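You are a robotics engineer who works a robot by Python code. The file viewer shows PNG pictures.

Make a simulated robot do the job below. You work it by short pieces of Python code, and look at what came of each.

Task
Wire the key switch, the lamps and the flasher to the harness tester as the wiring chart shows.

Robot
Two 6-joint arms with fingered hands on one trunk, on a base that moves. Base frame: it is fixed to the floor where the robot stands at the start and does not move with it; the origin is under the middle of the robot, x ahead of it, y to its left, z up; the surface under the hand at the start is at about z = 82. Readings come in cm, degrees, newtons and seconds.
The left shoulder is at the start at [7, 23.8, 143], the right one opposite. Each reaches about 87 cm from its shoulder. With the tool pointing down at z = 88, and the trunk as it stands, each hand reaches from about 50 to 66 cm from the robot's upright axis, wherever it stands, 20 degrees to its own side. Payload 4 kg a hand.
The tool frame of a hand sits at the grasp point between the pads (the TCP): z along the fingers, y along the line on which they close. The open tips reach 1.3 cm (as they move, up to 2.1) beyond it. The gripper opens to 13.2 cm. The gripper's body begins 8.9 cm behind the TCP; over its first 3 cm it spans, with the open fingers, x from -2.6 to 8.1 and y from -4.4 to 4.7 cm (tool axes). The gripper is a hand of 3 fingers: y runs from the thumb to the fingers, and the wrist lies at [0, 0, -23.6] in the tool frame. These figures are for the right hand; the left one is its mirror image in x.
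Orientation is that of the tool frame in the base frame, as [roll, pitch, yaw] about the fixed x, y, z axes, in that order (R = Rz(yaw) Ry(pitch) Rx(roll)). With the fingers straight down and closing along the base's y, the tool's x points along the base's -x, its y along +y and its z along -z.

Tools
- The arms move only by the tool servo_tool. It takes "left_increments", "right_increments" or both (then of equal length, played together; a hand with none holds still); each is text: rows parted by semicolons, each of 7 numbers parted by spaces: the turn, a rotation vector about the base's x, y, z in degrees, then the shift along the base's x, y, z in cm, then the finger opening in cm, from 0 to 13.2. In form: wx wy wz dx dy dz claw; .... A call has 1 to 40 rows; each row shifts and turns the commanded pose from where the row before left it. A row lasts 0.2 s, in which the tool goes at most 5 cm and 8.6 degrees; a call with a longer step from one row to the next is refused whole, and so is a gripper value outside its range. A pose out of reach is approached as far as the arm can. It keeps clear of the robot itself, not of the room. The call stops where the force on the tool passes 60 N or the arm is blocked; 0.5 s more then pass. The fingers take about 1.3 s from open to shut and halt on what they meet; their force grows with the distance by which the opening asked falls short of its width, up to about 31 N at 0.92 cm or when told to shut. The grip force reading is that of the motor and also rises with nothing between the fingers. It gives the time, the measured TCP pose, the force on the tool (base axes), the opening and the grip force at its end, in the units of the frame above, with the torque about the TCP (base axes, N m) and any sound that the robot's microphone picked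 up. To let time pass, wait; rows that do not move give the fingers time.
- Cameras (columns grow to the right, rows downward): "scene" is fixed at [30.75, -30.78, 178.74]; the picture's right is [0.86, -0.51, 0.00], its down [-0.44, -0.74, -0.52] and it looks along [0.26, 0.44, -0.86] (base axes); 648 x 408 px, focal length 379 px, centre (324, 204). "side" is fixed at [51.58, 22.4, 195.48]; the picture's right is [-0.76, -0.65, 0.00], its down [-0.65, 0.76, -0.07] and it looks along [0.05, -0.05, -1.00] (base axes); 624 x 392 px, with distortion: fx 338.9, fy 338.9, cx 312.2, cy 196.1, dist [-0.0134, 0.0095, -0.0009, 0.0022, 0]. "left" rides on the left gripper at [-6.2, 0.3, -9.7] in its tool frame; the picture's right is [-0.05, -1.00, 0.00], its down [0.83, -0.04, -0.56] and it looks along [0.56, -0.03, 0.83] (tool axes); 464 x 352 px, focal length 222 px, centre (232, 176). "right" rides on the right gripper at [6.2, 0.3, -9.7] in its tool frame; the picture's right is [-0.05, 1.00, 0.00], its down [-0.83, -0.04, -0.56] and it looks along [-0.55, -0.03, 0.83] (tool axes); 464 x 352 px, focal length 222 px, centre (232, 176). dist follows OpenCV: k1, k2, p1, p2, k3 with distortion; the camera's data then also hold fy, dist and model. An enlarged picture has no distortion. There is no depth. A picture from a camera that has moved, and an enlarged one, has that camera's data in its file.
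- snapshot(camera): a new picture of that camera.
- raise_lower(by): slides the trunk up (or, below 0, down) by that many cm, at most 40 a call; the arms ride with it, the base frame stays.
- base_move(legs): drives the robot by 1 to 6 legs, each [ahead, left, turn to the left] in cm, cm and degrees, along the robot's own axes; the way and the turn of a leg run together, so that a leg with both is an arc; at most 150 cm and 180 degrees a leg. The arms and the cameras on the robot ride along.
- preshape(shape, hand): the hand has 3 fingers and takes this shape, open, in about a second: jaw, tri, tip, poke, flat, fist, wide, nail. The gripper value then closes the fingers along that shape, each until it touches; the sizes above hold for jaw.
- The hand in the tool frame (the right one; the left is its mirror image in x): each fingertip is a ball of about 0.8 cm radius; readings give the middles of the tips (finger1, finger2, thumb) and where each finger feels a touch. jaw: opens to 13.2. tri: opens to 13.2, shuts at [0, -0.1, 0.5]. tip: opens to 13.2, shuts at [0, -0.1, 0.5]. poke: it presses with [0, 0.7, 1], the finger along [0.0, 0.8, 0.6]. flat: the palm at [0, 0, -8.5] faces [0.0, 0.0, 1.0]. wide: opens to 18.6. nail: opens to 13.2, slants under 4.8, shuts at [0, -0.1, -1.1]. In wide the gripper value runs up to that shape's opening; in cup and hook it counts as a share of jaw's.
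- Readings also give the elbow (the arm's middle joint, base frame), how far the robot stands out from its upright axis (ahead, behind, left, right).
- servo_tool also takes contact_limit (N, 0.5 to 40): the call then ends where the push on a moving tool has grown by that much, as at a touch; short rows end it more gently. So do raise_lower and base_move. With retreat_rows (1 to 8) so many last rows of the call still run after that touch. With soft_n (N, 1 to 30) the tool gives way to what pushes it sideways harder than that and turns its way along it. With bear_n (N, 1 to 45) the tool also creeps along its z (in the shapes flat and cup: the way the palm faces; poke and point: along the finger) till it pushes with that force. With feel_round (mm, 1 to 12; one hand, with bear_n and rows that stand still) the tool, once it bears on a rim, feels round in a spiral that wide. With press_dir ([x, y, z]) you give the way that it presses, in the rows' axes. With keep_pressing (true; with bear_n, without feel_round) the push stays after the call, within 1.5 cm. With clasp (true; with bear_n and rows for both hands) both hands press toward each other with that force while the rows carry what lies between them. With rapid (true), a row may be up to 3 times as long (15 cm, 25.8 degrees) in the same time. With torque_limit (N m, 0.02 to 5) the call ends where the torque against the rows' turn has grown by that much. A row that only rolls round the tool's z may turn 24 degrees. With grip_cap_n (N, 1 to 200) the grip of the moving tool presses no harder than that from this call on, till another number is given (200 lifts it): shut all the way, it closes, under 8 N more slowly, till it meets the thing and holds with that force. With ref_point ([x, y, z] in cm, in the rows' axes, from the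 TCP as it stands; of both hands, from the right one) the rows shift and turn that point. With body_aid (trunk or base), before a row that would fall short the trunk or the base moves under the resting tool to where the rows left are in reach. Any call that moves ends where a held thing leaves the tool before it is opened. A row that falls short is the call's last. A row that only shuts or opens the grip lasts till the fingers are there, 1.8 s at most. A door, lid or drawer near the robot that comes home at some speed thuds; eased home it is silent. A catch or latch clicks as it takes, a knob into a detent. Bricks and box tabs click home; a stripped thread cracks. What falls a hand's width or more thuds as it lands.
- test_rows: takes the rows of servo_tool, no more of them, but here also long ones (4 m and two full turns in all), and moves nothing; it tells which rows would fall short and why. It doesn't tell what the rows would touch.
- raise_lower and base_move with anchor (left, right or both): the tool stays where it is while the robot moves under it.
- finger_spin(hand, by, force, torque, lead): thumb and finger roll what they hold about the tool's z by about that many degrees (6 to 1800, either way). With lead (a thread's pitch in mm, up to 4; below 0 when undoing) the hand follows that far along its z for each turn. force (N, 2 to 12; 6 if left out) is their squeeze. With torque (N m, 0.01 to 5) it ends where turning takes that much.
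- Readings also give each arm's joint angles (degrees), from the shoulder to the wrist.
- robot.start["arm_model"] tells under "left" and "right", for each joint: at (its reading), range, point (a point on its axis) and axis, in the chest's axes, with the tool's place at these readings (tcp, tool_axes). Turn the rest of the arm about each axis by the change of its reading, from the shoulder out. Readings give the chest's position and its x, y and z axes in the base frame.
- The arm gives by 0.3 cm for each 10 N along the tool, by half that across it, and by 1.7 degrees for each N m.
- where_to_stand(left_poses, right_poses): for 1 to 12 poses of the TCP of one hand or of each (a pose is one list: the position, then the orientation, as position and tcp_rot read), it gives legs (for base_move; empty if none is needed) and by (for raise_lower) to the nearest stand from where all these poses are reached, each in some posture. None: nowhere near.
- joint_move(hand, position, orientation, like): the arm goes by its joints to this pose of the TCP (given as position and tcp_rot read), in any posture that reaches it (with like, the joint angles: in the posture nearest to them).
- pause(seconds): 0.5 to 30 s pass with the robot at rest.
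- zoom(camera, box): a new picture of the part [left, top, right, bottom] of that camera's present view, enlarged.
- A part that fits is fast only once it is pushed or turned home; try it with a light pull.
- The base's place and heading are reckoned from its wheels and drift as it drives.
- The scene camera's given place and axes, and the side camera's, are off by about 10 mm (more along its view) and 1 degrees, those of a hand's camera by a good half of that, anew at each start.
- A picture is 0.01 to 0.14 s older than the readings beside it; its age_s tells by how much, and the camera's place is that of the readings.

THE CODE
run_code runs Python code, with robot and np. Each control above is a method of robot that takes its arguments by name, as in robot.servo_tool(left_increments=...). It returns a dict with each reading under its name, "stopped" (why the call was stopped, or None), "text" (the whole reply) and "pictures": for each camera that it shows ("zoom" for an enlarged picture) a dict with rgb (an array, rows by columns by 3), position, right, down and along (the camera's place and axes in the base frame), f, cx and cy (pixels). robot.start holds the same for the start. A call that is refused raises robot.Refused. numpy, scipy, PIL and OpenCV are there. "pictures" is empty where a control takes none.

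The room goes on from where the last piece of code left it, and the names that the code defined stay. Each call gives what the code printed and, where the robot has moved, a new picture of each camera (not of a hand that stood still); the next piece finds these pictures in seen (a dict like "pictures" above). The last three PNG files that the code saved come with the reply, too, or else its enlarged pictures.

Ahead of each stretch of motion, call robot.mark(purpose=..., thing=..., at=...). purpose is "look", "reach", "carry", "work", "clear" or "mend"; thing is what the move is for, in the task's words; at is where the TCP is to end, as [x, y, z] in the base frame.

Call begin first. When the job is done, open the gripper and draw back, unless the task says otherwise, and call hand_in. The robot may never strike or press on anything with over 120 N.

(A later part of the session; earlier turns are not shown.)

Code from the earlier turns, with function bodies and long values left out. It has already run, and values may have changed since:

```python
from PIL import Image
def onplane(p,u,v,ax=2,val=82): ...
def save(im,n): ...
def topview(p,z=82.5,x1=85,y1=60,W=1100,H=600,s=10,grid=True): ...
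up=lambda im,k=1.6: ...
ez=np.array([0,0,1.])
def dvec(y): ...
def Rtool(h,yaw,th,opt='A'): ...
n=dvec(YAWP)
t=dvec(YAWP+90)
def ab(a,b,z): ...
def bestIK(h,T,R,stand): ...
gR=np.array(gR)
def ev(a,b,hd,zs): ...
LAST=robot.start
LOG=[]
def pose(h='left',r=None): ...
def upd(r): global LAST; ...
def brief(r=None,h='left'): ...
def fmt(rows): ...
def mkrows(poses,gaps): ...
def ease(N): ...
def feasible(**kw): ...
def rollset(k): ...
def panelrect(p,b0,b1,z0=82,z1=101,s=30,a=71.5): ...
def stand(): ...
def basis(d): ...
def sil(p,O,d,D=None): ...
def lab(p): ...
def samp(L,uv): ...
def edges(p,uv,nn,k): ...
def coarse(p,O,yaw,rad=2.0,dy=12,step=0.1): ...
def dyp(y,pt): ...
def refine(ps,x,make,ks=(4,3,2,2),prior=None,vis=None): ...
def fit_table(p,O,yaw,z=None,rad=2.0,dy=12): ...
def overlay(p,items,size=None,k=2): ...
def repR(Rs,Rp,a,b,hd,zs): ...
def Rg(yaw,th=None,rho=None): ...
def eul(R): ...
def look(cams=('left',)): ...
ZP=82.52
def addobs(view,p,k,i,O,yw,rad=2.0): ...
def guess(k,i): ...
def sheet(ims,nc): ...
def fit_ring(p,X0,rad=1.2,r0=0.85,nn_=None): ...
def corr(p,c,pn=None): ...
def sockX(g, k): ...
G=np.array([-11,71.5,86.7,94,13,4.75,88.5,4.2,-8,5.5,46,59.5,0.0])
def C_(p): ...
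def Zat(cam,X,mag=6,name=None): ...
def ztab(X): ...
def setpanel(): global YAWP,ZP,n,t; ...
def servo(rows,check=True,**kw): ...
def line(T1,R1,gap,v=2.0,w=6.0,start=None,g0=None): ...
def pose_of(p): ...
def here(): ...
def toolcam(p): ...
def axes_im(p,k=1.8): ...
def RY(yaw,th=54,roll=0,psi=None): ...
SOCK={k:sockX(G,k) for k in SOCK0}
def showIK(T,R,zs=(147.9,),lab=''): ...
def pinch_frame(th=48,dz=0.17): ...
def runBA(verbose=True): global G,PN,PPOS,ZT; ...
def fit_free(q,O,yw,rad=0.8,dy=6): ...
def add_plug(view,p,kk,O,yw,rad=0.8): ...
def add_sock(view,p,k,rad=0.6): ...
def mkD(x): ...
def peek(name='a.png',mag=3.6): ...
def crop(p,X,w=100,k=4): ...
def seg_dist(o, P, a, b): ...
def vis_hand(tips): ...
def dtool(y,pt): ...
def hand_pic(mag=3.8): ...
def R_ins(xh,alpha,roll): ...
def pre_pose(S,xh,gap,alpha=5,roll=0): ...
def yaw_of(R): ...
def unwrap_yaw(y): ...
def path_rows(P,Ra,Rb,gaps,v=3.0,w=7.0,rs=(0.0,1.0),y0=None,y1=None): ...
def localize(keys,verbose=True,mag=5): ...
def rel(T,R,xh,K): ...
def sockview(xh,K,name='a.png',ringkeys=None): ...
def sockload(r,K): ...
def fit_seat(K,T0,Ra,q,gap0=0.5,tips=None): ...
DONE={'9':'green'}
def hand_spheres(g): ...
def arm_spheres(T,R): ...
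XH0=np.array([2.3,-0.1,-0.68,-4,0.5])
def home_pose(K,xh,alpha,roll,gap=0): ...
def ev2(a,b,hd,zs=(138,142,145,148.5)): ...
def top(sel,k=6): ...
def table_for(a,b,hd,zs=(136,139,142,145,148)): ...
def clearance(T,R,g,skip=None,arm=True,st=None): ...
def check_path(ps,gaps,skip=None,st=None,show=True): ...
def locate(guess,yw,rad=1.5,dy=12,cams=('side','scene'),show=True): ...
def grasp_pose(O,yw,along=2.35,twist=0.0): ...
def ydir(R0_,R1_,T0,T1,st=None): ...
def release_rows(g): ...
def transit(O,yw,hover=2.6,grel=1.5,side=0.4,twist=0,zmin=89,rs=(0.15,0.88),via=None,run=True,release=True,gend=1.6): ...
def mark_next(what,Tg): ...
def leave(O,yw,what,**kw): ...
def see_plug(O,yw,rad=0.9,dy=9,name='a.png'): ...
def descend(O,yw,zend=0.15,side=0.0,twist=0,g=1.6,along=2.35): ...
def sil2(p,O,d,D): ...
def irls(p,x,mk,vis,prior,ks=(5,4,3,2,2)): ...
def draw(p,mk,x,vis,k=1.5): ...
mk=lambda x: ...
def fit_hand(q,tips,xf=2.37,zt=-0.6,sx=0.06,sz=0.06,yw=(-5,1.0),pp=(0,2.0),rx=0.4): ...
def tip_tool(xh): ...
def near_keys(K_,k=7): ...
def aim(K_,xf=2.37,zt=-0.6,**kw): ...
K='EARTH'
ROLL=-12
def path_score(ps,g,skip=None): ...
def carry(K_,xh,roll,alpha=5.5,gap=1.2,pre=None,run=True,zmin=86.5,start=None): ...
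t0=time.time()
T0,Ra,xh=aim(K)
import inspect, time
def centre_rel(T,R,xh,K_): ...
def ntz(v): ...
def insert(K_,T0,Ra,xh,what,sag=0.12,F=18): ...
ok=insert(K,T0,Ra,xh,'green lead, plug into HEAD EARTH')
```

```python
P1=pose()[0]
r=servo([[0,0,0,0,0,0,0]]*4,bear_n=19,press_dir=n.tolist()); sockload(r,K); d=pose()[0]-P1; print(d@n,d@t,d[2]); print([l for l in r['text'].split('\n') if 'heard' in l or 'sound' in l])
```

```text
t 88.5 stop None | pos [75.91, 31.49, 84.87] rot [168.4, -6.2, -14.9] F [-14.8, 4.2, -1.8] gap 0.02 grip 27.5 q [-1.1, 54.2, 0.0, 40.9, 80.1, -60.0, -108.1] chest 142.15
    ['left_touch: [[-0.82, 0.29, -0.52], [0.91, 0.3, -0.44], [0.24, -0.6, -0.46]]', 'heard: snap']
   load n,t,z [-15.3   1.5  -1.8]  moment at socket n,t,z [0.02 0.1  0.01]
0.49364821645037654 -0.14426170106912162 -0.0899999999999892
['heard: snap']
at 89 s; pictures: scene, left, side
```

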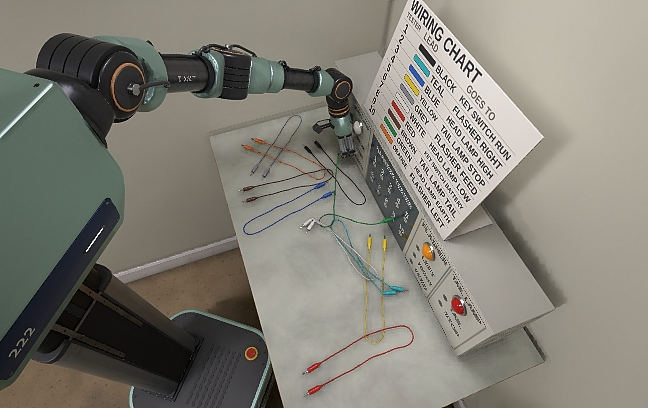

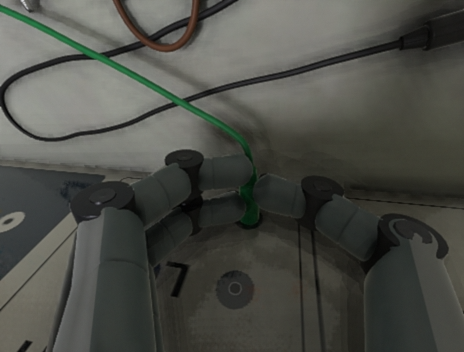

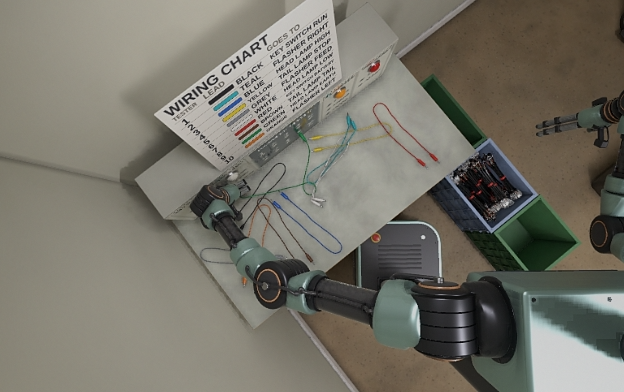

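```python
DONE['EARTH']='green'
look(('scene','side'))
a=Zat('scene',np.array([55,12,82.5]),6); b=Zat('side',np.array([55,12,82.5]),6); c=Zat('scene',np.array([62,-9,82.5]),6); d=Zat('side',np.array([62,-9,82.5]),6)
save(up(a['rgb'],1.7),'a.png'); save(up(b['rgb'],1.7),'b.png'); save(np.hstack([c['rgb'][:392],d['rgb']]),'c.png'); print(a['rgb'].shape,b['rgb'].shape)
```

```text
Traceback (most recent call last):
  File "code82", line 4, in <module>
    save(up(a['rgb'],1.7),'a.png'); save(up(b['rgb'],1.7),'b.png'); save(np.hstack([c['rgb'][:392],d['rgb']]),'c.png'); print(a['rgb'].shape,b['rgb'].shape)
                                                                         ~~~~~~~~~^^^^^^^^^^^^^^^^^^^^^^^^^^^
ValueError: all the input array dimensions except for the concatenation axis must match exactly, but along dimension 0, the array at index 0 has size 392 and the array at index 1 has size 388
at 89 s; pictures: a.png, b.png
```

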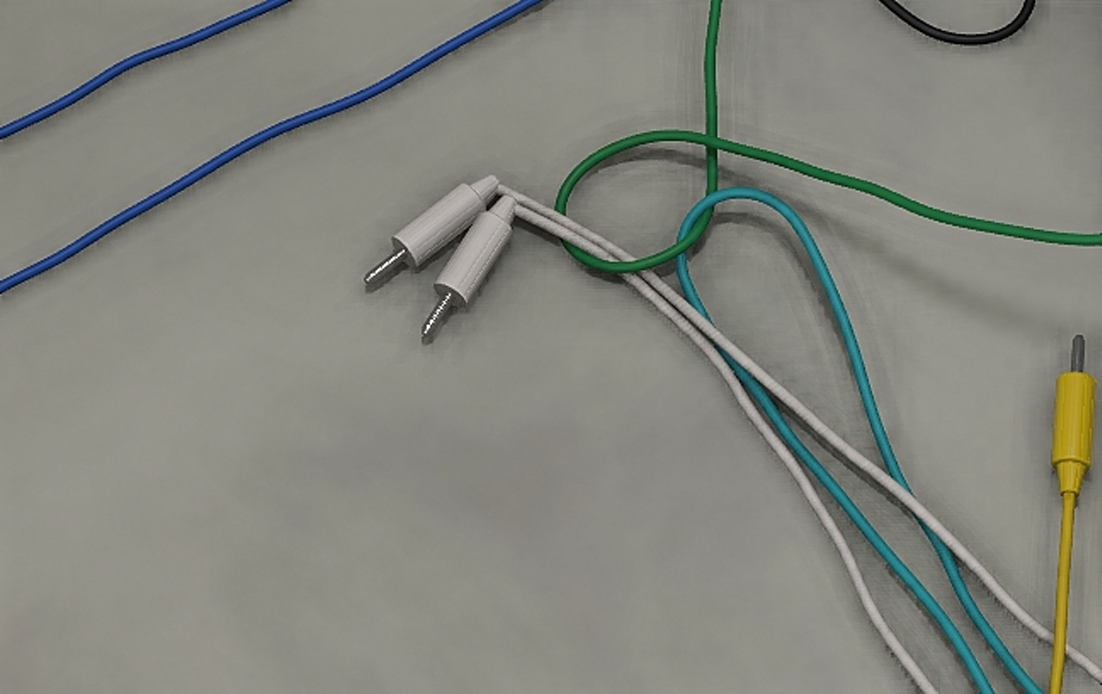

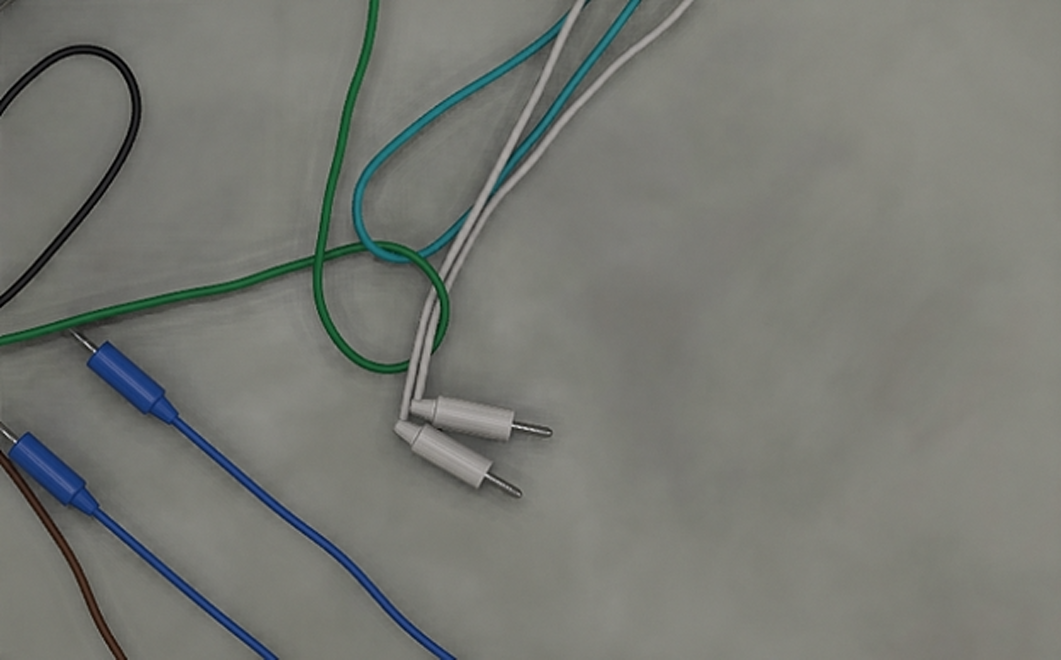

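```python
save(up(c['rgb'],1.7),'a.png'); save(up(d['rgb'],1.7),'b.png')
q=Zat('scene',np.array([56,8,82.5]),1.9)
save(topview(C_(q),82.2,x1=80,y1=50,W=1275,H=780,s=15),'c.png')
```

```text
at 89 s; pictures: a.png, b.png, c.png
```

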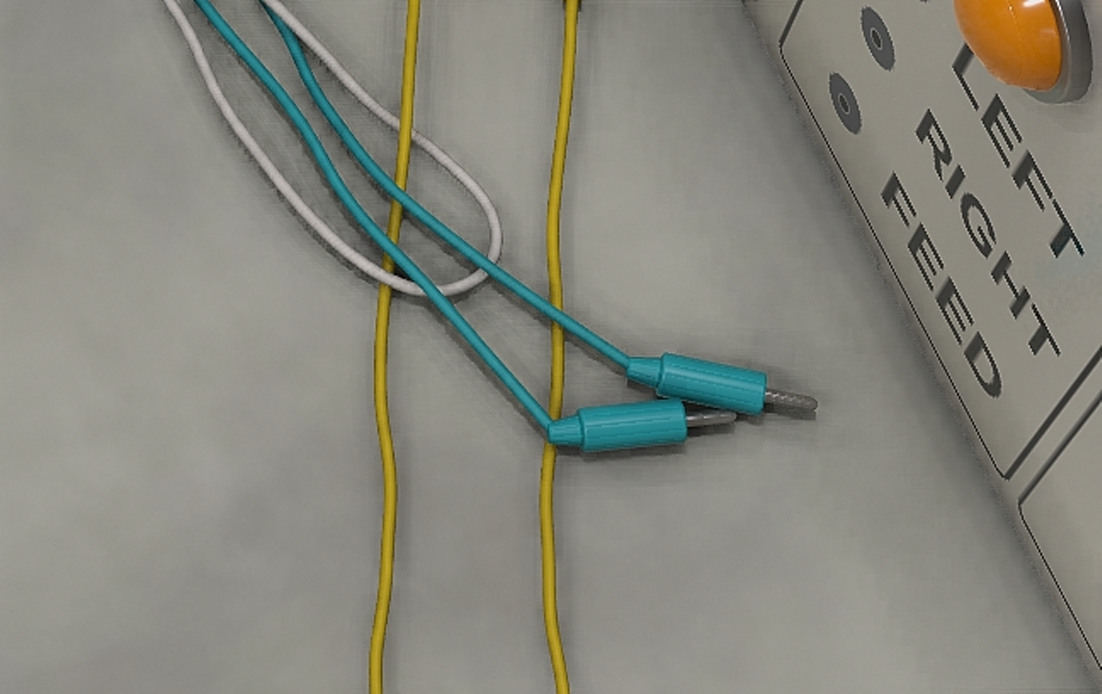

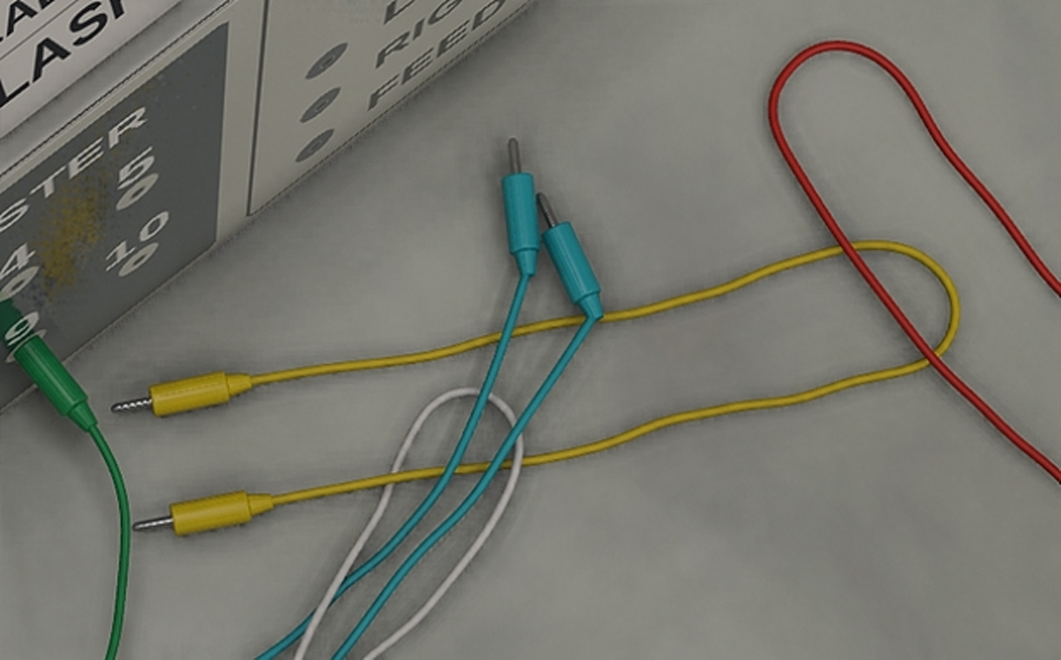

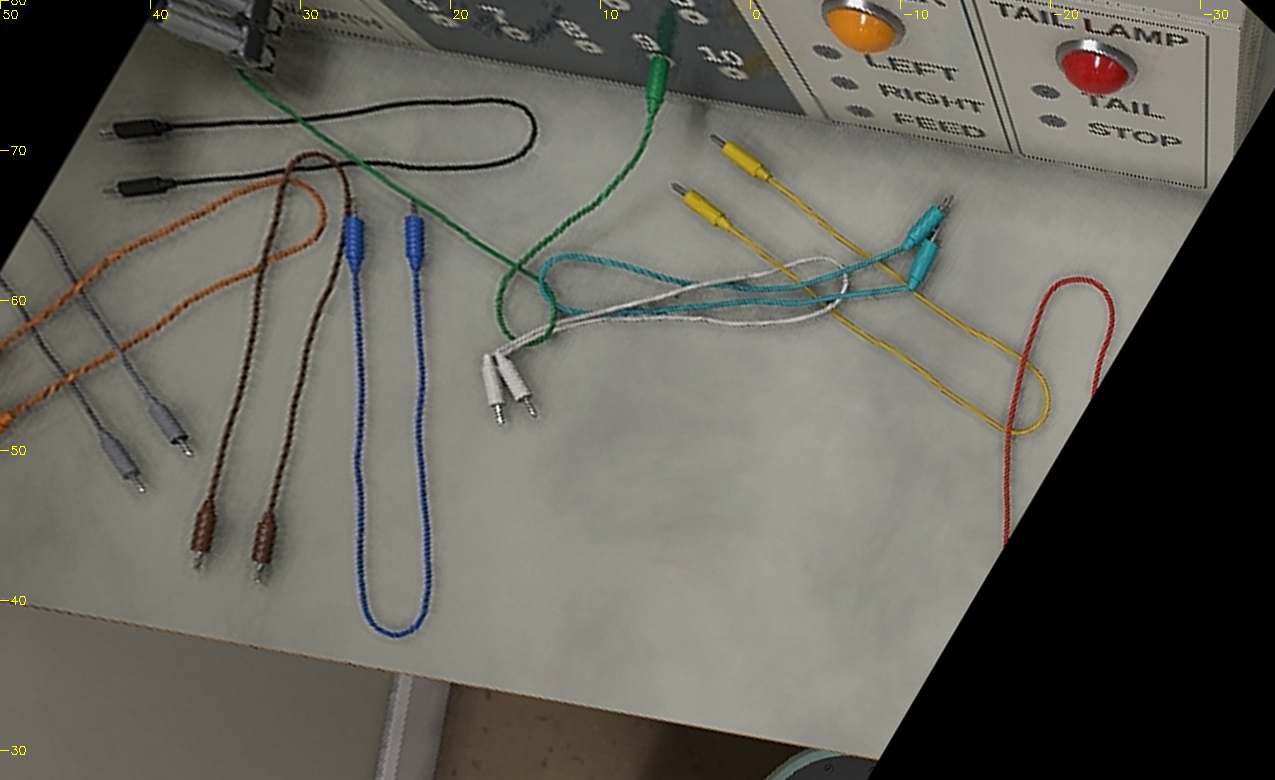

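```python
a=Zat('scene',np.array([66,30,82.5]),6); b=Zat('scene',np.array([58,45,82.5]),6); c=Zat('side',np.array([65,30,82.5]),6)
save(up(a['rgb'],1.9),'a.png'); save(up(b['rgb'],1.9),'b.png'); save(up(c['rgb'],1.9),'c.png')
```

```text
at 89 s; pictures: a.png, b.png, c.png
```

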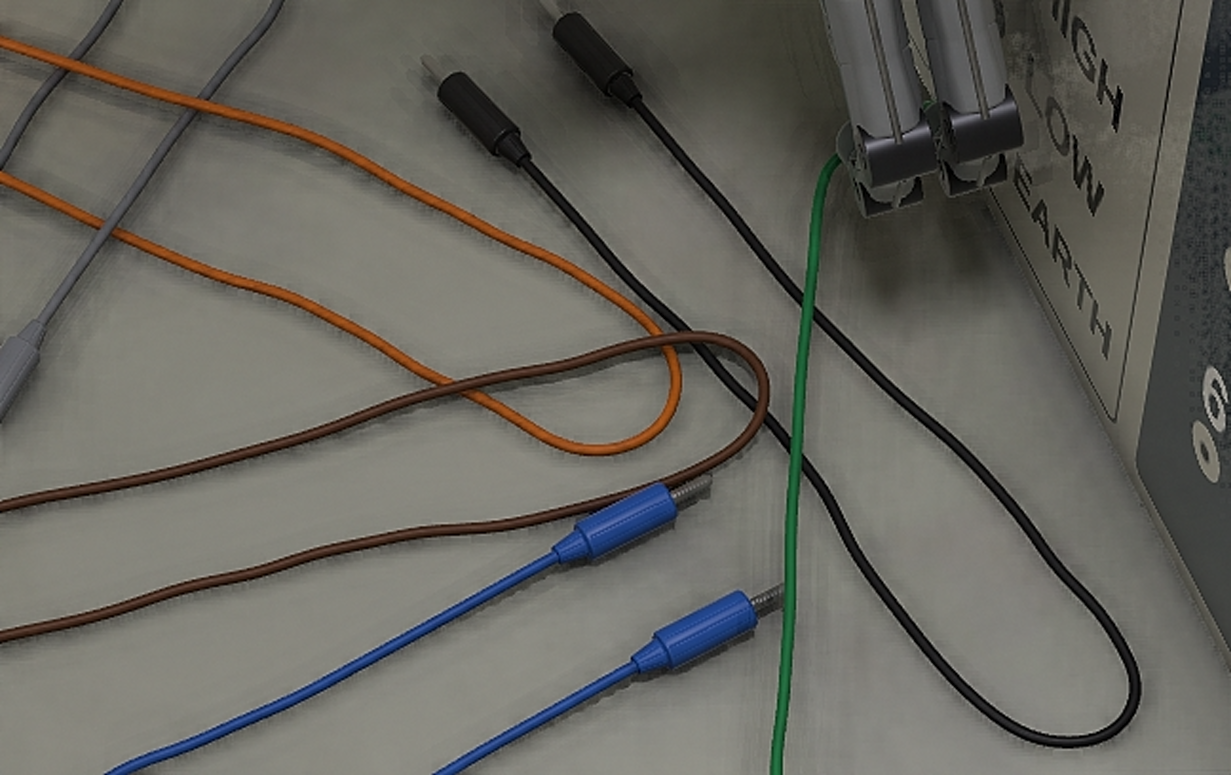

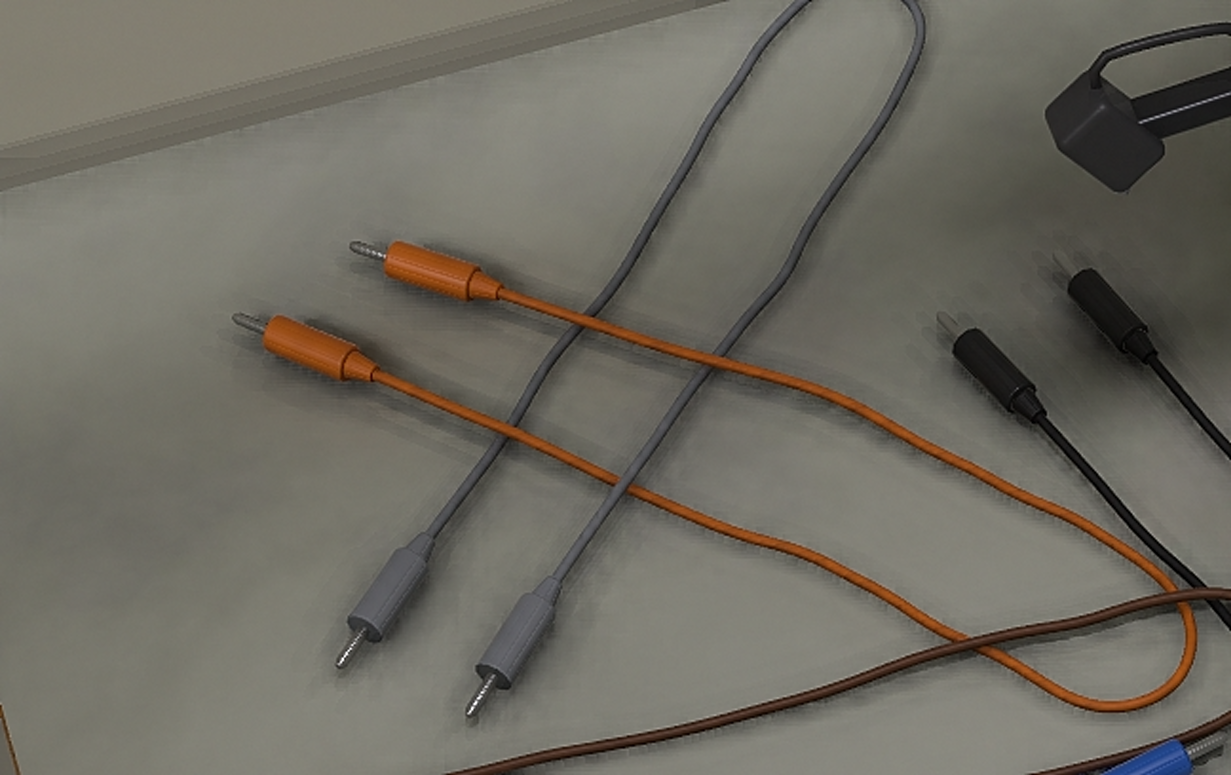

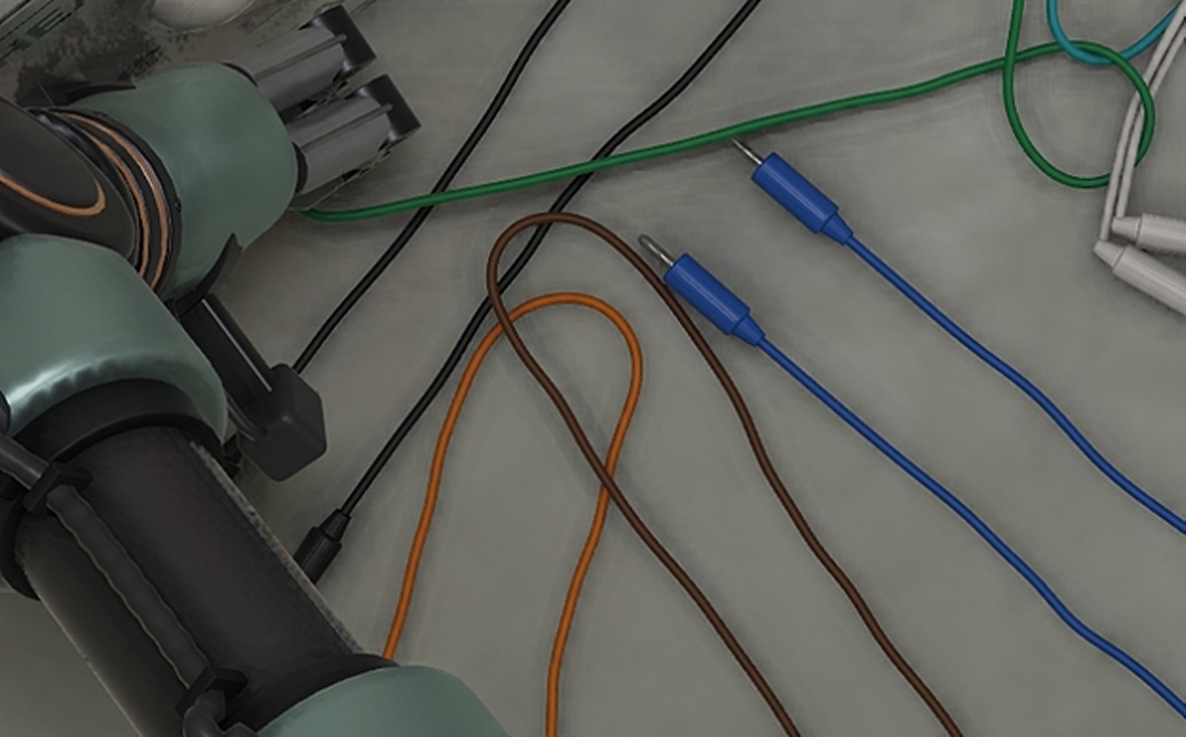

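```python
for k in SOCK: print(k,(SOCK[k]@t).round(1),SOCK[k][2].round(1),end=' | ')
print()
def plugclear(K_,others,roll,g=1.1,alpha=5.5):
    T,R=home_pose(K_,XH0,alpha,roll); S=hand_spheres(g); X=T+S[:,:3]@R.T; r=S[:,3]; a=G[1]-X@n
    return min([(np.hypot(np.hypot((X-SOCK[k])@t,(X-SOCK[k])[:,2]),np.maximum(a-3.6,0))-0.53-r).min() for k in others]+[9])
rolls=[-50,-40,-30,-20,-10,0,10,20,30,40,50]
print('rolls',rolls)
for K_,oth in [('8',['3']),('8',['4']),('8',['2']),('8',['9']),('8',['7']),('10',['4']),('10',['9']),('10',['RIGHT']),('10',['FEED']),('10',['LEFT']),('FEED',['RIGHT']),('FEED',['10']),('RIGHT',['10']),('RIGHT',['5']),('RIGHT',['LEFT']),('RIGHT',['FEED']),('RUN',['BATT']),('STOP',['TAIL'])]:
    print(K_,oth,[round(plugclear(K_,oth,r_),1) for r_ in rolls])
for K_ in ['FEED','RIGHT','LEFT','STOP','TAIL','RUN','BATT','LOW','HIGH']:
    print(K_,'lamp',[round(clearance(*home_pose(K_,XH0,5.5,r_),1.1,arm=False)['lamp'],1) for r_ in rolls])
```

```text
1 30.6 94.9 | 2 26.0 94.9 | 3 21.3 94.9 | 4 16.7 94.9 | 5 12.1 94.9 | 6 30.6 87.9 | 7 26.0 87.9 | 8 21.3 87.9 | 9 16.7 87.9 | 10 12.1 87.9 | BATT 57.8 93.4 | RUN 57.8 89.4 | HIGH 44.8 93.4 | LOW 44.8 89.4 | EARTH 44.8 85.4 | LEFT 4.7 93.4 | RIGHT 4.7 89.4 | FEED 4.7 85.4 | TAIL -8.4 93.4 | STOP -8.4 89.4 | 
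rolls [-50, -40, -30, -20, -10, 0, 10, 20, 30, 40, 50]
8 ['3'] [np.float64(-1.0), np.float64(-1.1), np.float64(-0.3), np.float64(0.3), np.float64(0.7), np.float64(0.6), np.float64(0.7), np.float64(0.0), np.float64(-0.6), np.float64(-1.4), np.float64(-0.9)]
8 ['4'] [np.float64(2.5), np.float64(1.4), np.float64(0.4), np.float64(-0.0), np.float64(-0.5), np.float64(-1.0), np.float64(-0.6), np.float64(-0.6), np.float64(-0.8), np.float64(-0.6), np.float64(-0.6)]
8 ['2'] [np.float64(-0.4), np.float64(-0.6), np.float64(-0.8), np.float64(-0.6), np.float64(-0.8), np.float64(-1.0), np.float64(-0.4), np.float64(0.1), np.float64(0.5), np.float64(1.4), np.float64(2.4)]
8 ['9'] [np.float64(2.8), np.float64(2.3), np.float64(1.8), np.float64(1.2), np.float64(0.6), np.float64(0.1), np.float64(-0.4), np.float64(-1.0), np.float64(-1.0), np.float64(-0.2), np.float64(0.6)]
8 ['7'] [np.float64(0.5), np.float64(-0.2), np.float64(-1.0), np.float64(-1.2), np.float64(-0.6), np.float64(-0.1), np.float64(0.5), np.float64(1.1), np.float64(1.8), np.float64(2.3), np.float64(2.8)]
10 ['4'] [np.float64(-0.4), np.float64(-0.6), np.float64(-0.8), np.float64(-0.6), np.float64(-0.8), np.float64(-1.0), np.float64(-0.4), np.float64(0.1), np.float64(0.5), np.float64(1.4), np.float64(2.4)]
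10 ['9'] [np.float64(0.5), np.float64(-0.2), np.float64(-1.0), np.float64(-1.2), np.float64(-0.6), np.float64(-0.1), np.float64(0.5), np.float64(1.1), np.float64(1.8), np.float64(2.3), np.float64(2.8)]
10 ['RIGHT'] [np.float64(4.7), np.float64(4.1), np.float64(3.6), np.float64(3.1), np.float64(2.4), np.float64(1.5), np.float64(0.4), np.float64(-0.6), np.float64(-0.5), np.float64(-1.1), np.float64(-0.8)]
10 ['FEED'] [np.float64(6.5), np.float64(6.1), np.float64(5.5), np.float64(4.9), np.float64(4.3), np.float64(3.8), np.float64(3.3), np.float64(2.6), np.float64(1.7), np.float64(0.6), np.float64(-0.4)]
10 ['LEFT'] [np.float64(4.9), np.float64(4.1), np.float64(3.2), np.float64(2.0), np.float64(1.2), np.float64(0.8), np.float64(0.4), np.float64(-0.4), np.float64(-1.1), np.float64(-1.4), np.float64(-1.5)]
FEED ['RIGHT'] [np.float64(-0.1), np.float64(0.6), np.float64(1.3), np.float64(1.9), np.float64(2.2), np.float64(2.4), np.float64(2.1), np.float64(1.8), np.float64(1.2), np.float64(0.5), np.float64(-0.1)]
FEED ['10'] [np.float64(-0.4), np.float64(-1.3), np.float64(-1.0), np.float64(-0.4), np.float64(-0.2), np.float64(0.8), np.float64(1.8), np.float64(2.6), np.float64(3.2), np.float64(3.8), np.float64(4.4)]
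RIGHT ['10'] [np.float64(-0.6), np.float64(-0.4), np.float64(0.7), np.float64(1.6), np.float64(2.4), np.float64(3.0), np.float64(3.5), np.float64(4.1), np.float64(4.8), np.float64(5.4), np.float64(6.0)]
RIGHT ['5'] [np.float64(-1.6), np.float64(-1.4), np.float64(-1.2), np.float64(-0.3), np.float64(0.5), np.float64(1.0), np.float64(1.2), np.float64(2.0), np.float64(3.1), np.float64(4.0), np.float64(4.7)]
RIGHT ['LEFT'] [np.float64(-0.1), np.float64(0.6), np.float64(1.3), np.float64(1.9), np.float64(2.2), np.float64(2.4), np.float64(2.1), np.float64(1.8), np.float64(1.2), np.float64(0.5), np.float64(-0.1)]
RIGHT ['FEED'] [np.float64(1.9), np.float64(2.3), np.float64(2.6), np.float64(2.9), np.float64(3.1), np.float64(3.2), np.float64(3.0), np.float64(2.8), np.float64(2.6), np.float64(2.3), np.float64(1.9)]
RUN ['BATT'] [np.float64(-0.1), np.float64(0.6), np.float64(1.3), np.float64(1.9), np.float64(2.2), np.float64(2.4), np.float64(2.1), np.float64(1.8), np.float64(1.2), np.float64(0.5), np.float64(-0.1)]
STOP ['TAIL'] [np.float64(-0.1), np.float64(0.6), np.float64(1.3), np.float64(1.9), np.float64(2.2), np.float64(2.4), np.float64(2.1), np.float64(1.8), np.float64(1.2), np.float64(0.5), np.float64(-0.1)]
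FEED lamp [np.float64(3.5), np.float64(3.3), np.float64(2.8), np.float64(1.7), np.float64(0.6), np.float64(-0.3), np.float64(-0.9), np.float64(-1.1), np.float64(-0.5), np.float64(0.1), np.float64(-1.5)]
RIGHT lamp [np.float64(0.8), np.float64(0.4), np.float64(0.4), np.float64(0.1), np.float64(-0.4), np.float64(-0.7), np.float64(-0.8), np.float64(-1.0), np.float64(-1.1), np.float64(-0.8), np.float64(0.1)]
LEFT lamp [np.float64(-0.0), np.float64(-0.5), np.float64(-0.9), np.float64(-1.0), np.float64(-0.6), np.float64(-0.3), np.float64(0.2), np.float64(0.6), np.float64(1.0), np.float64(1.0), np.float64(0.9)]
STOP lamp [np.float64(-1.0), np.float64(-1.1), np.float64(-0.5), np.float64(0.1), np.float64(-0.4), np.float64(-0.7), np.float64(-0.8), np.float64(-1.0), np.float64(-1.1), np.float64(-0.8), np.float64(0.1)]
TAIL lamp [np.float64(-1.3), np.float64(-0.6), np.float64(-0.9), np.float64(-1.0), np.float64(-0.6), np.float64(-0.3), np.float64(0.2), np.float64(0.6), np.float64(1.0), np.float64(1.0), np.float64(0.9)]
RUN lamp [np.float64(0.8), np.float64(0.4), np.float64(0.4), np.float64(0.5), np.float64(0.5), np.float64(0.2), np.float64(0.0), np.float64(-0.1), np.float64(-0.1), np.float64(-0.1), np.float64(0.2)]
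BATT lamp [np.float64(0.0), np.float64(0.0), np.float64(0.0), np.float64(0.1), np.float64(0.2), np.float64(0.3), np.float64(0.5), np.float64(0.6), np.float64(1.0), np.float64(1.0), np.float64(1.0)]
LOW lamp [np.float64(0.0), np.float64(-0.1), np.float64(-0.1), np.float64(0.1), np.float64(-0.4), np.float64(-0.7), np.float64(-0.8), np.float64(-1.0), np.float64(-1.1), np.float64(-0.8), np.float64(0.1)]
HIGH lamp [np.float64(-0.1), np.float64(-0.5), np.float64(-0.9), np.float64(-1.0), np.float64(-0.6), np.float64(-0.3), np.float64(0.2), np.float64(0.6), np.float64(1.0), np.float64(1.0), np.float64(0.9)]
at 89 s; pictures: none, as the robot has not moved
```

```python
np.set_printoptions(legacy='1.25',precision=2,suppress=True)
def guess_px(q,face,rear,k):
    c=C_(q); A=onplane(c,np.array(face)/k,ZP); B=onplane(c,np.array(rear)/k,ZP); d=A-B
    return A,np.degrees(np.arctan2(d[1],d[0]))
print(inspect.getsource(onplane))
look(('scene','side')); b=Zat('side',np.array([55,12,82.5]),6)
gL=guess_px(b,(485,473),(413,437),1.7); gR=guess_px(b,(513,425),(437,410),1.7); print(gL,gR)
WL=locate(*gL,rad=0.4,dy=6); i1=np.array(Image.open('l.png')); WR=locate(*gR,rad=0.4,dy=6); i2=np.array(Image.open('l.png')); save(np.vstack([i1,i2]),'l.png')
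for dd in (0,5):
    T,R=grasp_pose(WL[0]+dd*dvec(WL[1]),WL[1]); showIK(T,R,(139,142.2,145,148),'pick'); showIK(T+3.5*ez,R,(142.2,145,148),'hover')
showIK(*home_pose('6',XH0,5.5,0),(142.2,145,148),'6')
print({round(l['left_finger_gap'],1):l['left_fingertips'] for l in LOG if l.get('left_shape')=='nail'})
```

```text
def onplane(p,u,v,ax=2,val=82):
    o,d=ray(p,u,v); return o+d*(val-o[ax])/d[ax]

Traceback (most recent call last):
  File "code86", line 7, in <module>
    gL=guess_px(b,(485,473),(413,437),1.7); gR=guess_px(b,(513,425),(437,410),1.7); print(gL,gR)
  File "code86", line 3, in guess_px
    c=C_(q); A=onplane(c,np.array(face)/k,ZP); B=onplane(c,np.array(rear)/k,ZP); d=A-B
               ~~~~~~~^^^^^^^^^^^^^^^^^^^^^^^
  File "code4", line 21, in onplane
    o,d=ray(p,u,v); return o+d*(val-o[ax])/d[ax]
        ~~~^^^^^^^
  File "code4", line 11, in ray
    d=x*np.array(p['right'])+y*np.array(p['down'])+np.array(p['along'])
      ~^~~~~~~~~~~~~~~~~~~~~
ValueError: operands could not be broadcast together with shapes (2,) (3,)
at 89 s; pictures: 421_zoom.png
```

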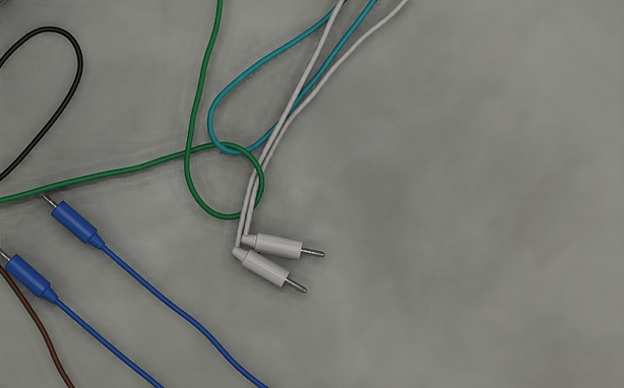

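```python
def guess_px(q,face,rear,k):
    c=C_(q); A=onplane(c,face[0]/k,face[1]/k,2,ZP); B=onplane(c,rear[0]/k,rear[1]/k,2,ZP); d=A-B
    return A,np.degrees(np.arctan2(d[1],d[0]))%360
gL=guess_px(b,(485,473),(413,437),1.7); gR=guess_px(b,(513,425),(437,410),1.7); print(gL,gR)
WL=locate(*gL,rad=0.4,dy=6); i1=np.array(Image.open('l.png')); WR=locate(*gR,rad=0.4,dy=6); i2=np.array(Image.open('l.png')); save(np.vstack([i1,i2]),'l.png')
for dd in (0,5):
    T,R=grasp_pose(WL[0]+dd*dvec(WL[1]),WL[1]); showIK(T,R,(139,142.2,145,148),'pick'); showIK(T+3.5*ez,R,(142.2,145,148),'hover')
showIK(*home_pose('6',XH0,5.5,0),(142.2,145,148),'6')
print({round(l['left_finger_gap'],1):l['left_fingertips'] for l in LOG if l.get('left_shape')=='nail'})
```

```text
(array([52.99, 16.59, 82.49]), 194.89254498625297) (array([53.35, 14.77, 82.49]), 210.3089800887997)
   locate side [52.95 16.64 82.49] 191.1 5.4 0.39
   locate scene [52.95 16.62 82.49] 191.3 5.8 0.17
   locate side [53.38 14.85 82.49] 209.8 5.4 0.41
   locate scene [53.39 14.81 82.49] 211.1 6.4 0.24
pick 139 [-24, 42, 101, 39, -74, 157] m15 | [-24, 42, 101, -141, 74, -23] m23
pick 142.2 [-22, 37, 95, 36, -72, 152] m20 | [-22, 37, 95, -144, 72, -28] m20
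pick 145 [-19, 33, 88, 33, -70, 148] m24 | [-19, 33, 88, -147, 70, -32] m17
pick 148 [-16, 29, 81, 31, -66, 144] m28 | [-16, 29, 81, -149, 66, -36] m15
hover 142.2 [-24, 42, 101, 40, -74, 157] m15 | [-24, 42, 101, -140, 74, -23] m24
hover 145 [-22, 38, 96, 36, -73, 153] m19 | [-22, 38, 96, -144, 73, -27] m20
hover 148 [-20, 33, 90, 33, -70, 149] m23 | [-20, 33, 90, -147, 70, -31] m17
pick 139 [-29, 37, 108, 33, -76, 160] m12 | [-29, 37, 108, -147, 76, -20] m17
pick 142.2 [-26, 32, 102, 30, -74, 156] m16 | [-26, 32, 102, -150, 74, -24] m14
pick 145 [-24, 28, 96, 27, -71, 152] m20 | [-24, 28, 96, -153, 71, -28] m11
pick 148 [-22, 25, 89, 25, -67, 149] m23 | [-22, 25, 89, -155, 67, -31] m9
hover 142.2 [-29, 38, 109, 33, -76, 161] m11 | [-29, 38, 109, -147, 76, -19] m17
hover 145 [-27, 33, 103, 30, -74, 157] m15 | [-27, 33, 103, -150, 74, -23] m14
hover 148 [-25, 29, 97, 28, -71, 153] m19 | [-25, 29, 97, -152, 71, -27] m12
6 142.2 [2, 44, 70, 43, -73, -70] m42 | [2, 44, 70, -137, 73, 110] m27
6 145 [5, 41, 63, 41, -69, -74] m46 | [5, 41, 63, -139, 69, 106] m25
6 148 [8, 38, 55, 38, -65, -78] m50 | [8, 38, 55, -142, 65, 102] m22
{1.9: [[-1.21, 1.59, -1.08], [1.29, 1.61, -1.01], [0.01, -2.13, -1.16]], 1.7: [[-1.25, 1.55, -1.07], [1.14, 1.58, -1.1], [-0.03, -1.71, -1.22]], 1.6: [[-1.21, 1.59, -1.08], [1.22, 1.58, -1.19], [0.07, -1.72, -1.2]], 0.7: [[-1.16, 1.03, -1.13], [1.21, 1.07, -1.06], [0.03, -1.21, -1.2]], 0.5: [[-1.14, 0.82, -1.14], [1.19, 0.89, -1.13], [-0.05, -1.18, -1.2]], 0.4: [[-1.14, 0.82, -1.14], [1.19, 0.89, -1.13], [-0.05, -1.18, -1.2]], 0.3: [[-1.2, 0.73, -1.09], [1.18, 0.76, -1.11], [-0.04, -1.19, -1.29]], 0.1: [[-1.19, 0.81, -1.12], [1.2, 0.93, -1.08], [-0.03, -1.16, -1.23]], 0.0: [[-1.14, 0.64, -1.05], [1.24, 0.83, -0.94], [-0.07, -1.11, -1.08]]}
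at 89 s; pictures: l.png
```

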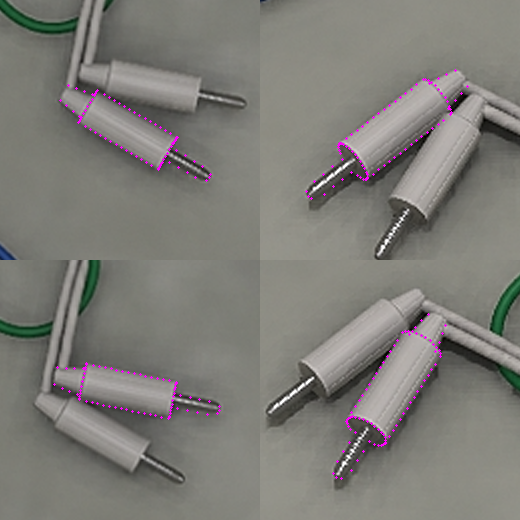

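```python
O,yw=np.array([52.95,16.63,ZP]),191.2
leave(O+0.95*dvec(yw),yw,'white lead, first plug',hover=3.0,side=1.58,grel=1.6)
O2,y2=see_plug(O,yw,rad=0.4,dy=5)
```

```text
path 32 rows {'panel': 1.1, 'chart': 1.1, 'wall': 9.6, 'table': 2.8, 'lamp': 1.2, 'plugs': 13.5, 'ik': 7.8, 'jump': 15}
   path 32 rows {'panel': 1.1, 'chart': 1.1, 'wall': 9.6, 'table': 2.8, 'lamp': 1.2, 'plugs': 13.5, 'ik': 7.8, 'jump': 15}
t 96.5 stop None | pos [54.5, 15.41, 84.68] rot [180.0, -0.7, -169.7] F [-0.3, 0.6, 0.0] gap 1.61 grip 0.1 q [-23.5, 39.3, 0.0, 102.7, 37.3, -76.7, 156.4] chest 142.21
   seen [53.09 16.49 82.49] 194.4 3.9 0.18 in tool [1.1  1.4  2.29] TCP z cam/read 84.77 84.68
at 97 s; pictures: scene, left, side, a.png
```

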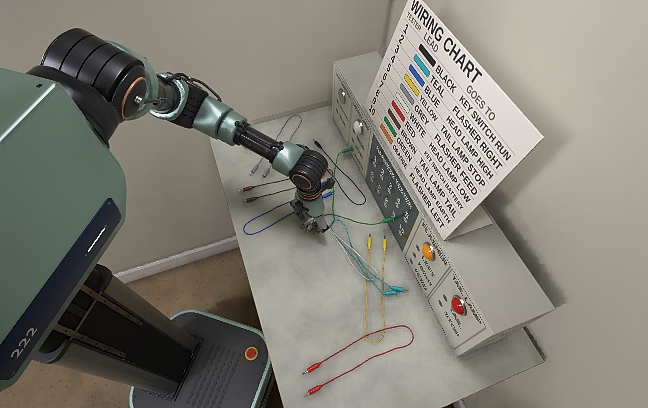

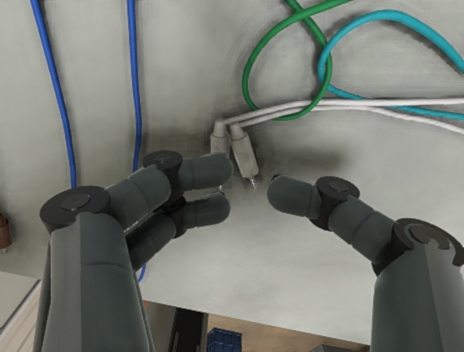

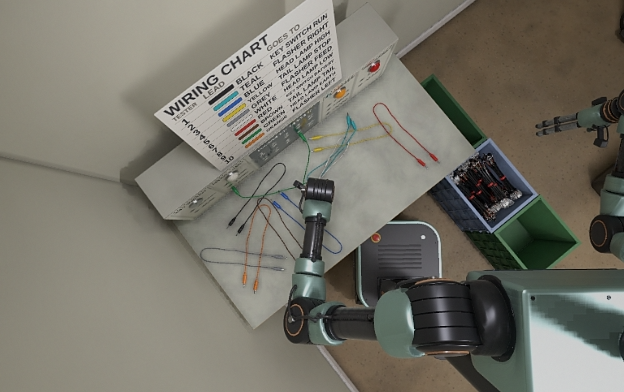

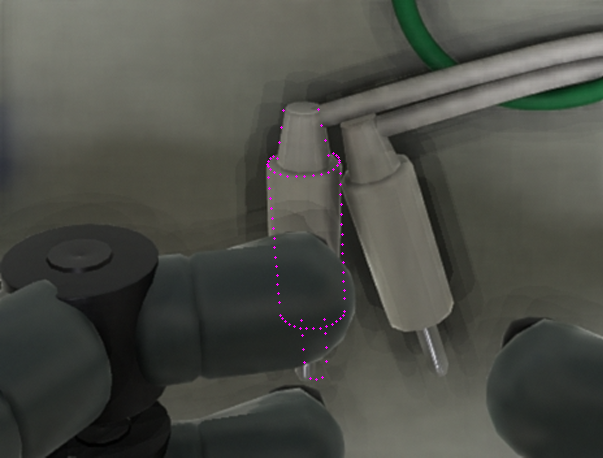

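```python
T,R=here(); d=dvec(yw); Om=0.5*(O+O2)
Tt=Om-1.5*d+1.55*dvec(yw+90); Tt[2]=82.95
robot.mark(purpose='work',thing='white lead, slide the first plug clear of the second',at=[round(float(v),1) for v in Tt+5*dvec(184)-0.25*ez])
T[2]=0.5*(T[2]+LAST['left_position'][2])
r=servo(line(Tt,Rtool('left',yw+0.5,0),1.6,v=0.8,start=(T,R)))
dv=dvec(184); st=[0,0,0.35,0.7,0.95,1.0,0.95,0.7,0.35]
r=servo([[0,0,0,*(s*dv),1.6] for s in st],bear_n=2); print(r.get('left_touch'))
look(); q=Zat('left',Om+3*dv,2.2,'a.png')
```

```text
t 97.6 stop None | pos [54.79, 15.25, 83.07] rot [-179.8, 0.2, -168.4] F [0.5, -0.1, 0.3] gap 1.61 grip 0.1 q [-22.0, 36.1, 0.0, 99.2, 34.3, -75.2, 155.2] chest 142.21
t 99.7 stop None | pos [49.68, 14.96, 82.71] rot [-179.8, 0.2, -168.4] F [-0.2, 0.7, 0.1] gap 1.56 grip 0.0 q [-27.5, 31.1, 0.0, 105.6, 28.1, -75.8, 157.9] chest 142.21
None
at 100 s; pictures: scene, left, side, a.png
```

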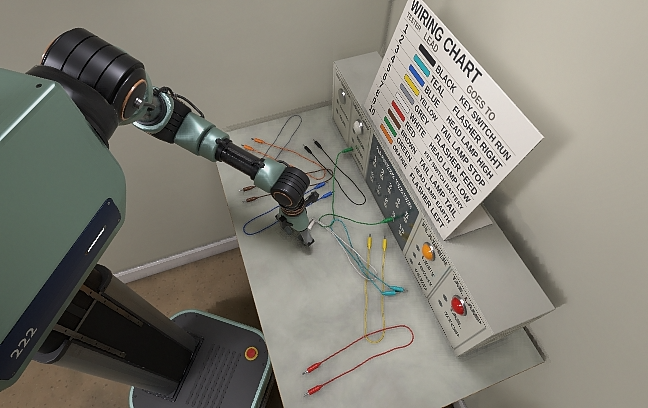

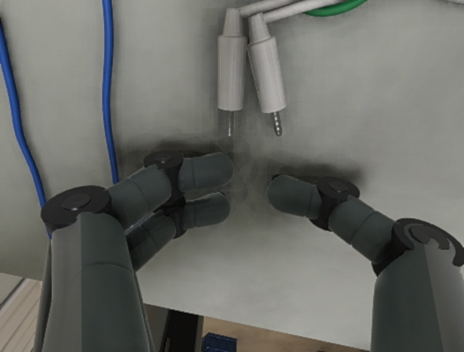

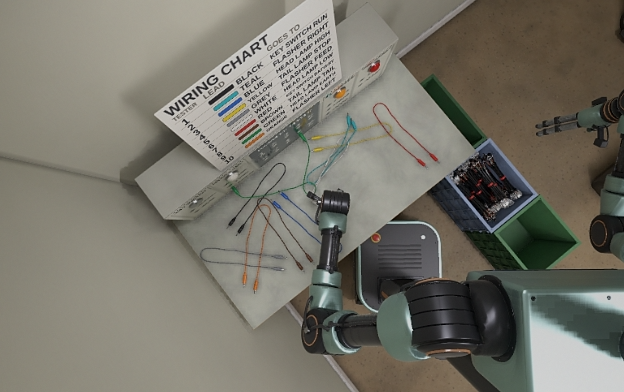

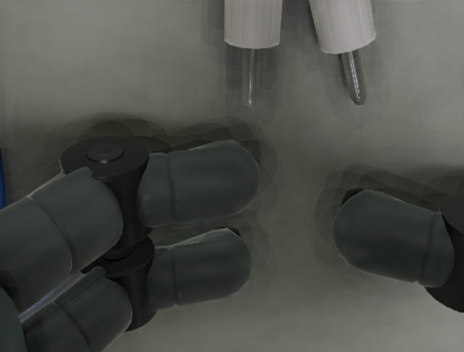

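```python
O2,y2=see_plug(O,yw,rad=0.4,dy=5); O,yw=O2,y2
T,R=here(); d=dvec(yw); Tt=O-1.45*d+1.55*dvec(yw+90); Tt[2]=82.95; T[2]=0.5*(T[2]+LAST['left_position'][2])
robot.mark(purpose='mend',thing='white lead, slide the first plug clear of the second',at=[round(float(v),1) for v in Tt-0.25*ez])
rows,ps=path_rows([T,0.75*T+0.25*Tt+0.4*ez,0.2*T+0.8*Tt+0.3*ez,Tt],R,R,1.6,v=1.8)
r=servo(rows)
r=servo([[0,0,0,0,0,-0.15,1.6]]*4,contact_limit=1.5); print(r.get('left_touch'))
```

```text
seen [53.2  16.65 82.49] 191.8 5.8 0.31 in tool [-3.68  1.06  0.11] TCP z cam/read 82.59 82.71
t 101.3 stop None | pos [54.93, 15.59, 82.79] rot [-179.8, 0.1, -168.4] F [0.1, 0.3, -0.1] gap 1.56 grip 0.0 q [-22.3, 36.6, 0.0, 98.8, 34.9, -74.6, 155.1] chest 142.21
t 102.4 stop stopped in row 3 (left hand): the force on the tool changed by as much as was asked; the commanded pose now lies on the row's line, as far along as the tool got | pos [55.04, 15.5, 82.87] rot [-179.8, 0.2, -168.4] F [-0.2, 0.1, 0.4] gap 1.62 grip 0.1 q [-22.1, 36.3, 0.0, 98.5, 34.6, -74.6, 154.9] chest 142.21
    ['left_touch: [-, [1.16, 1.49, -0.33], -]', "stopped in row 3 (left hand): the force on the tool changed by as much as was asked; the commanded pose now lies on the row's line, as far along as the tool got"]
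[None, [1.16, 1.49, -0.33], None]
at 102 s; pictures: scene, left, side, a.png
```

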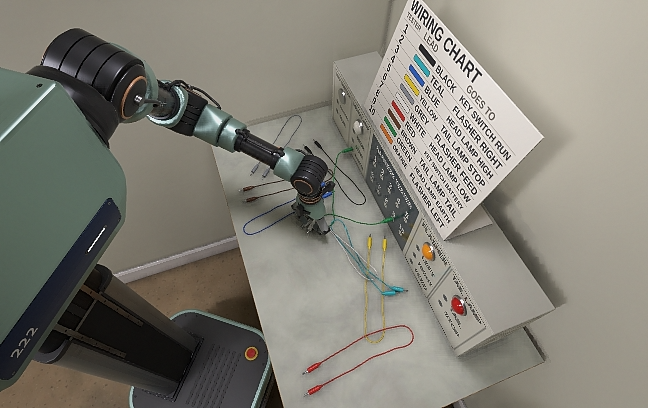

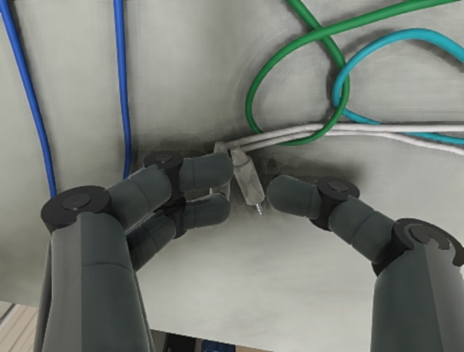

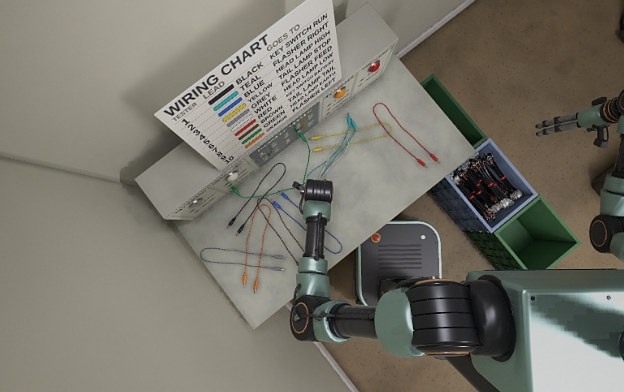

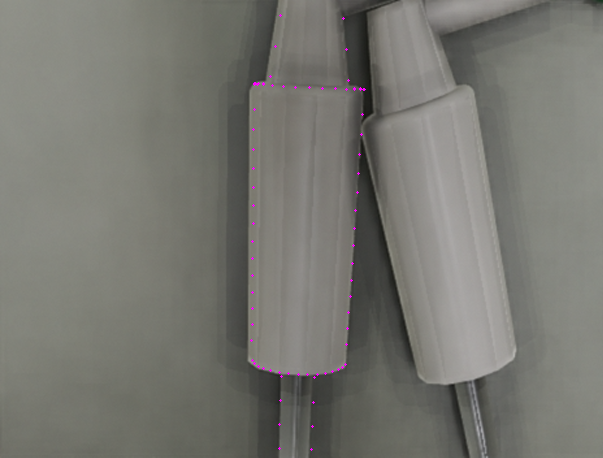

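```python
T,R=pose()
robot.mark(purpose='work',thing='white lead, slide the first plug clear of the second',at=[round(float(v),1) for v in T+5*dv])
st=[0,0,0.25,0.6,0.9,1.0,1.0,0.8,0.45]
r=servo([[0,0,0,*(s*dv),1.6] for s in st],bear_n=2.5); print(r.get('left_touch'))
look(); q=Zat('left',O+2.5*dv,2.2,'a.png')
```

```text
t 104.7 stop None | pos [50.0, 15.06, 82.68] rot [-179.8, 0.2, -168.4] F [0.2, -1.1, -0.3] gap 1.6 grip 0.2 q [-27.7, 31.7, 0.0, 105.4, 28.7, -75.4, 157.9] chest 142.21
None
at 105 s; pictures: scene, left, side, a.png
```

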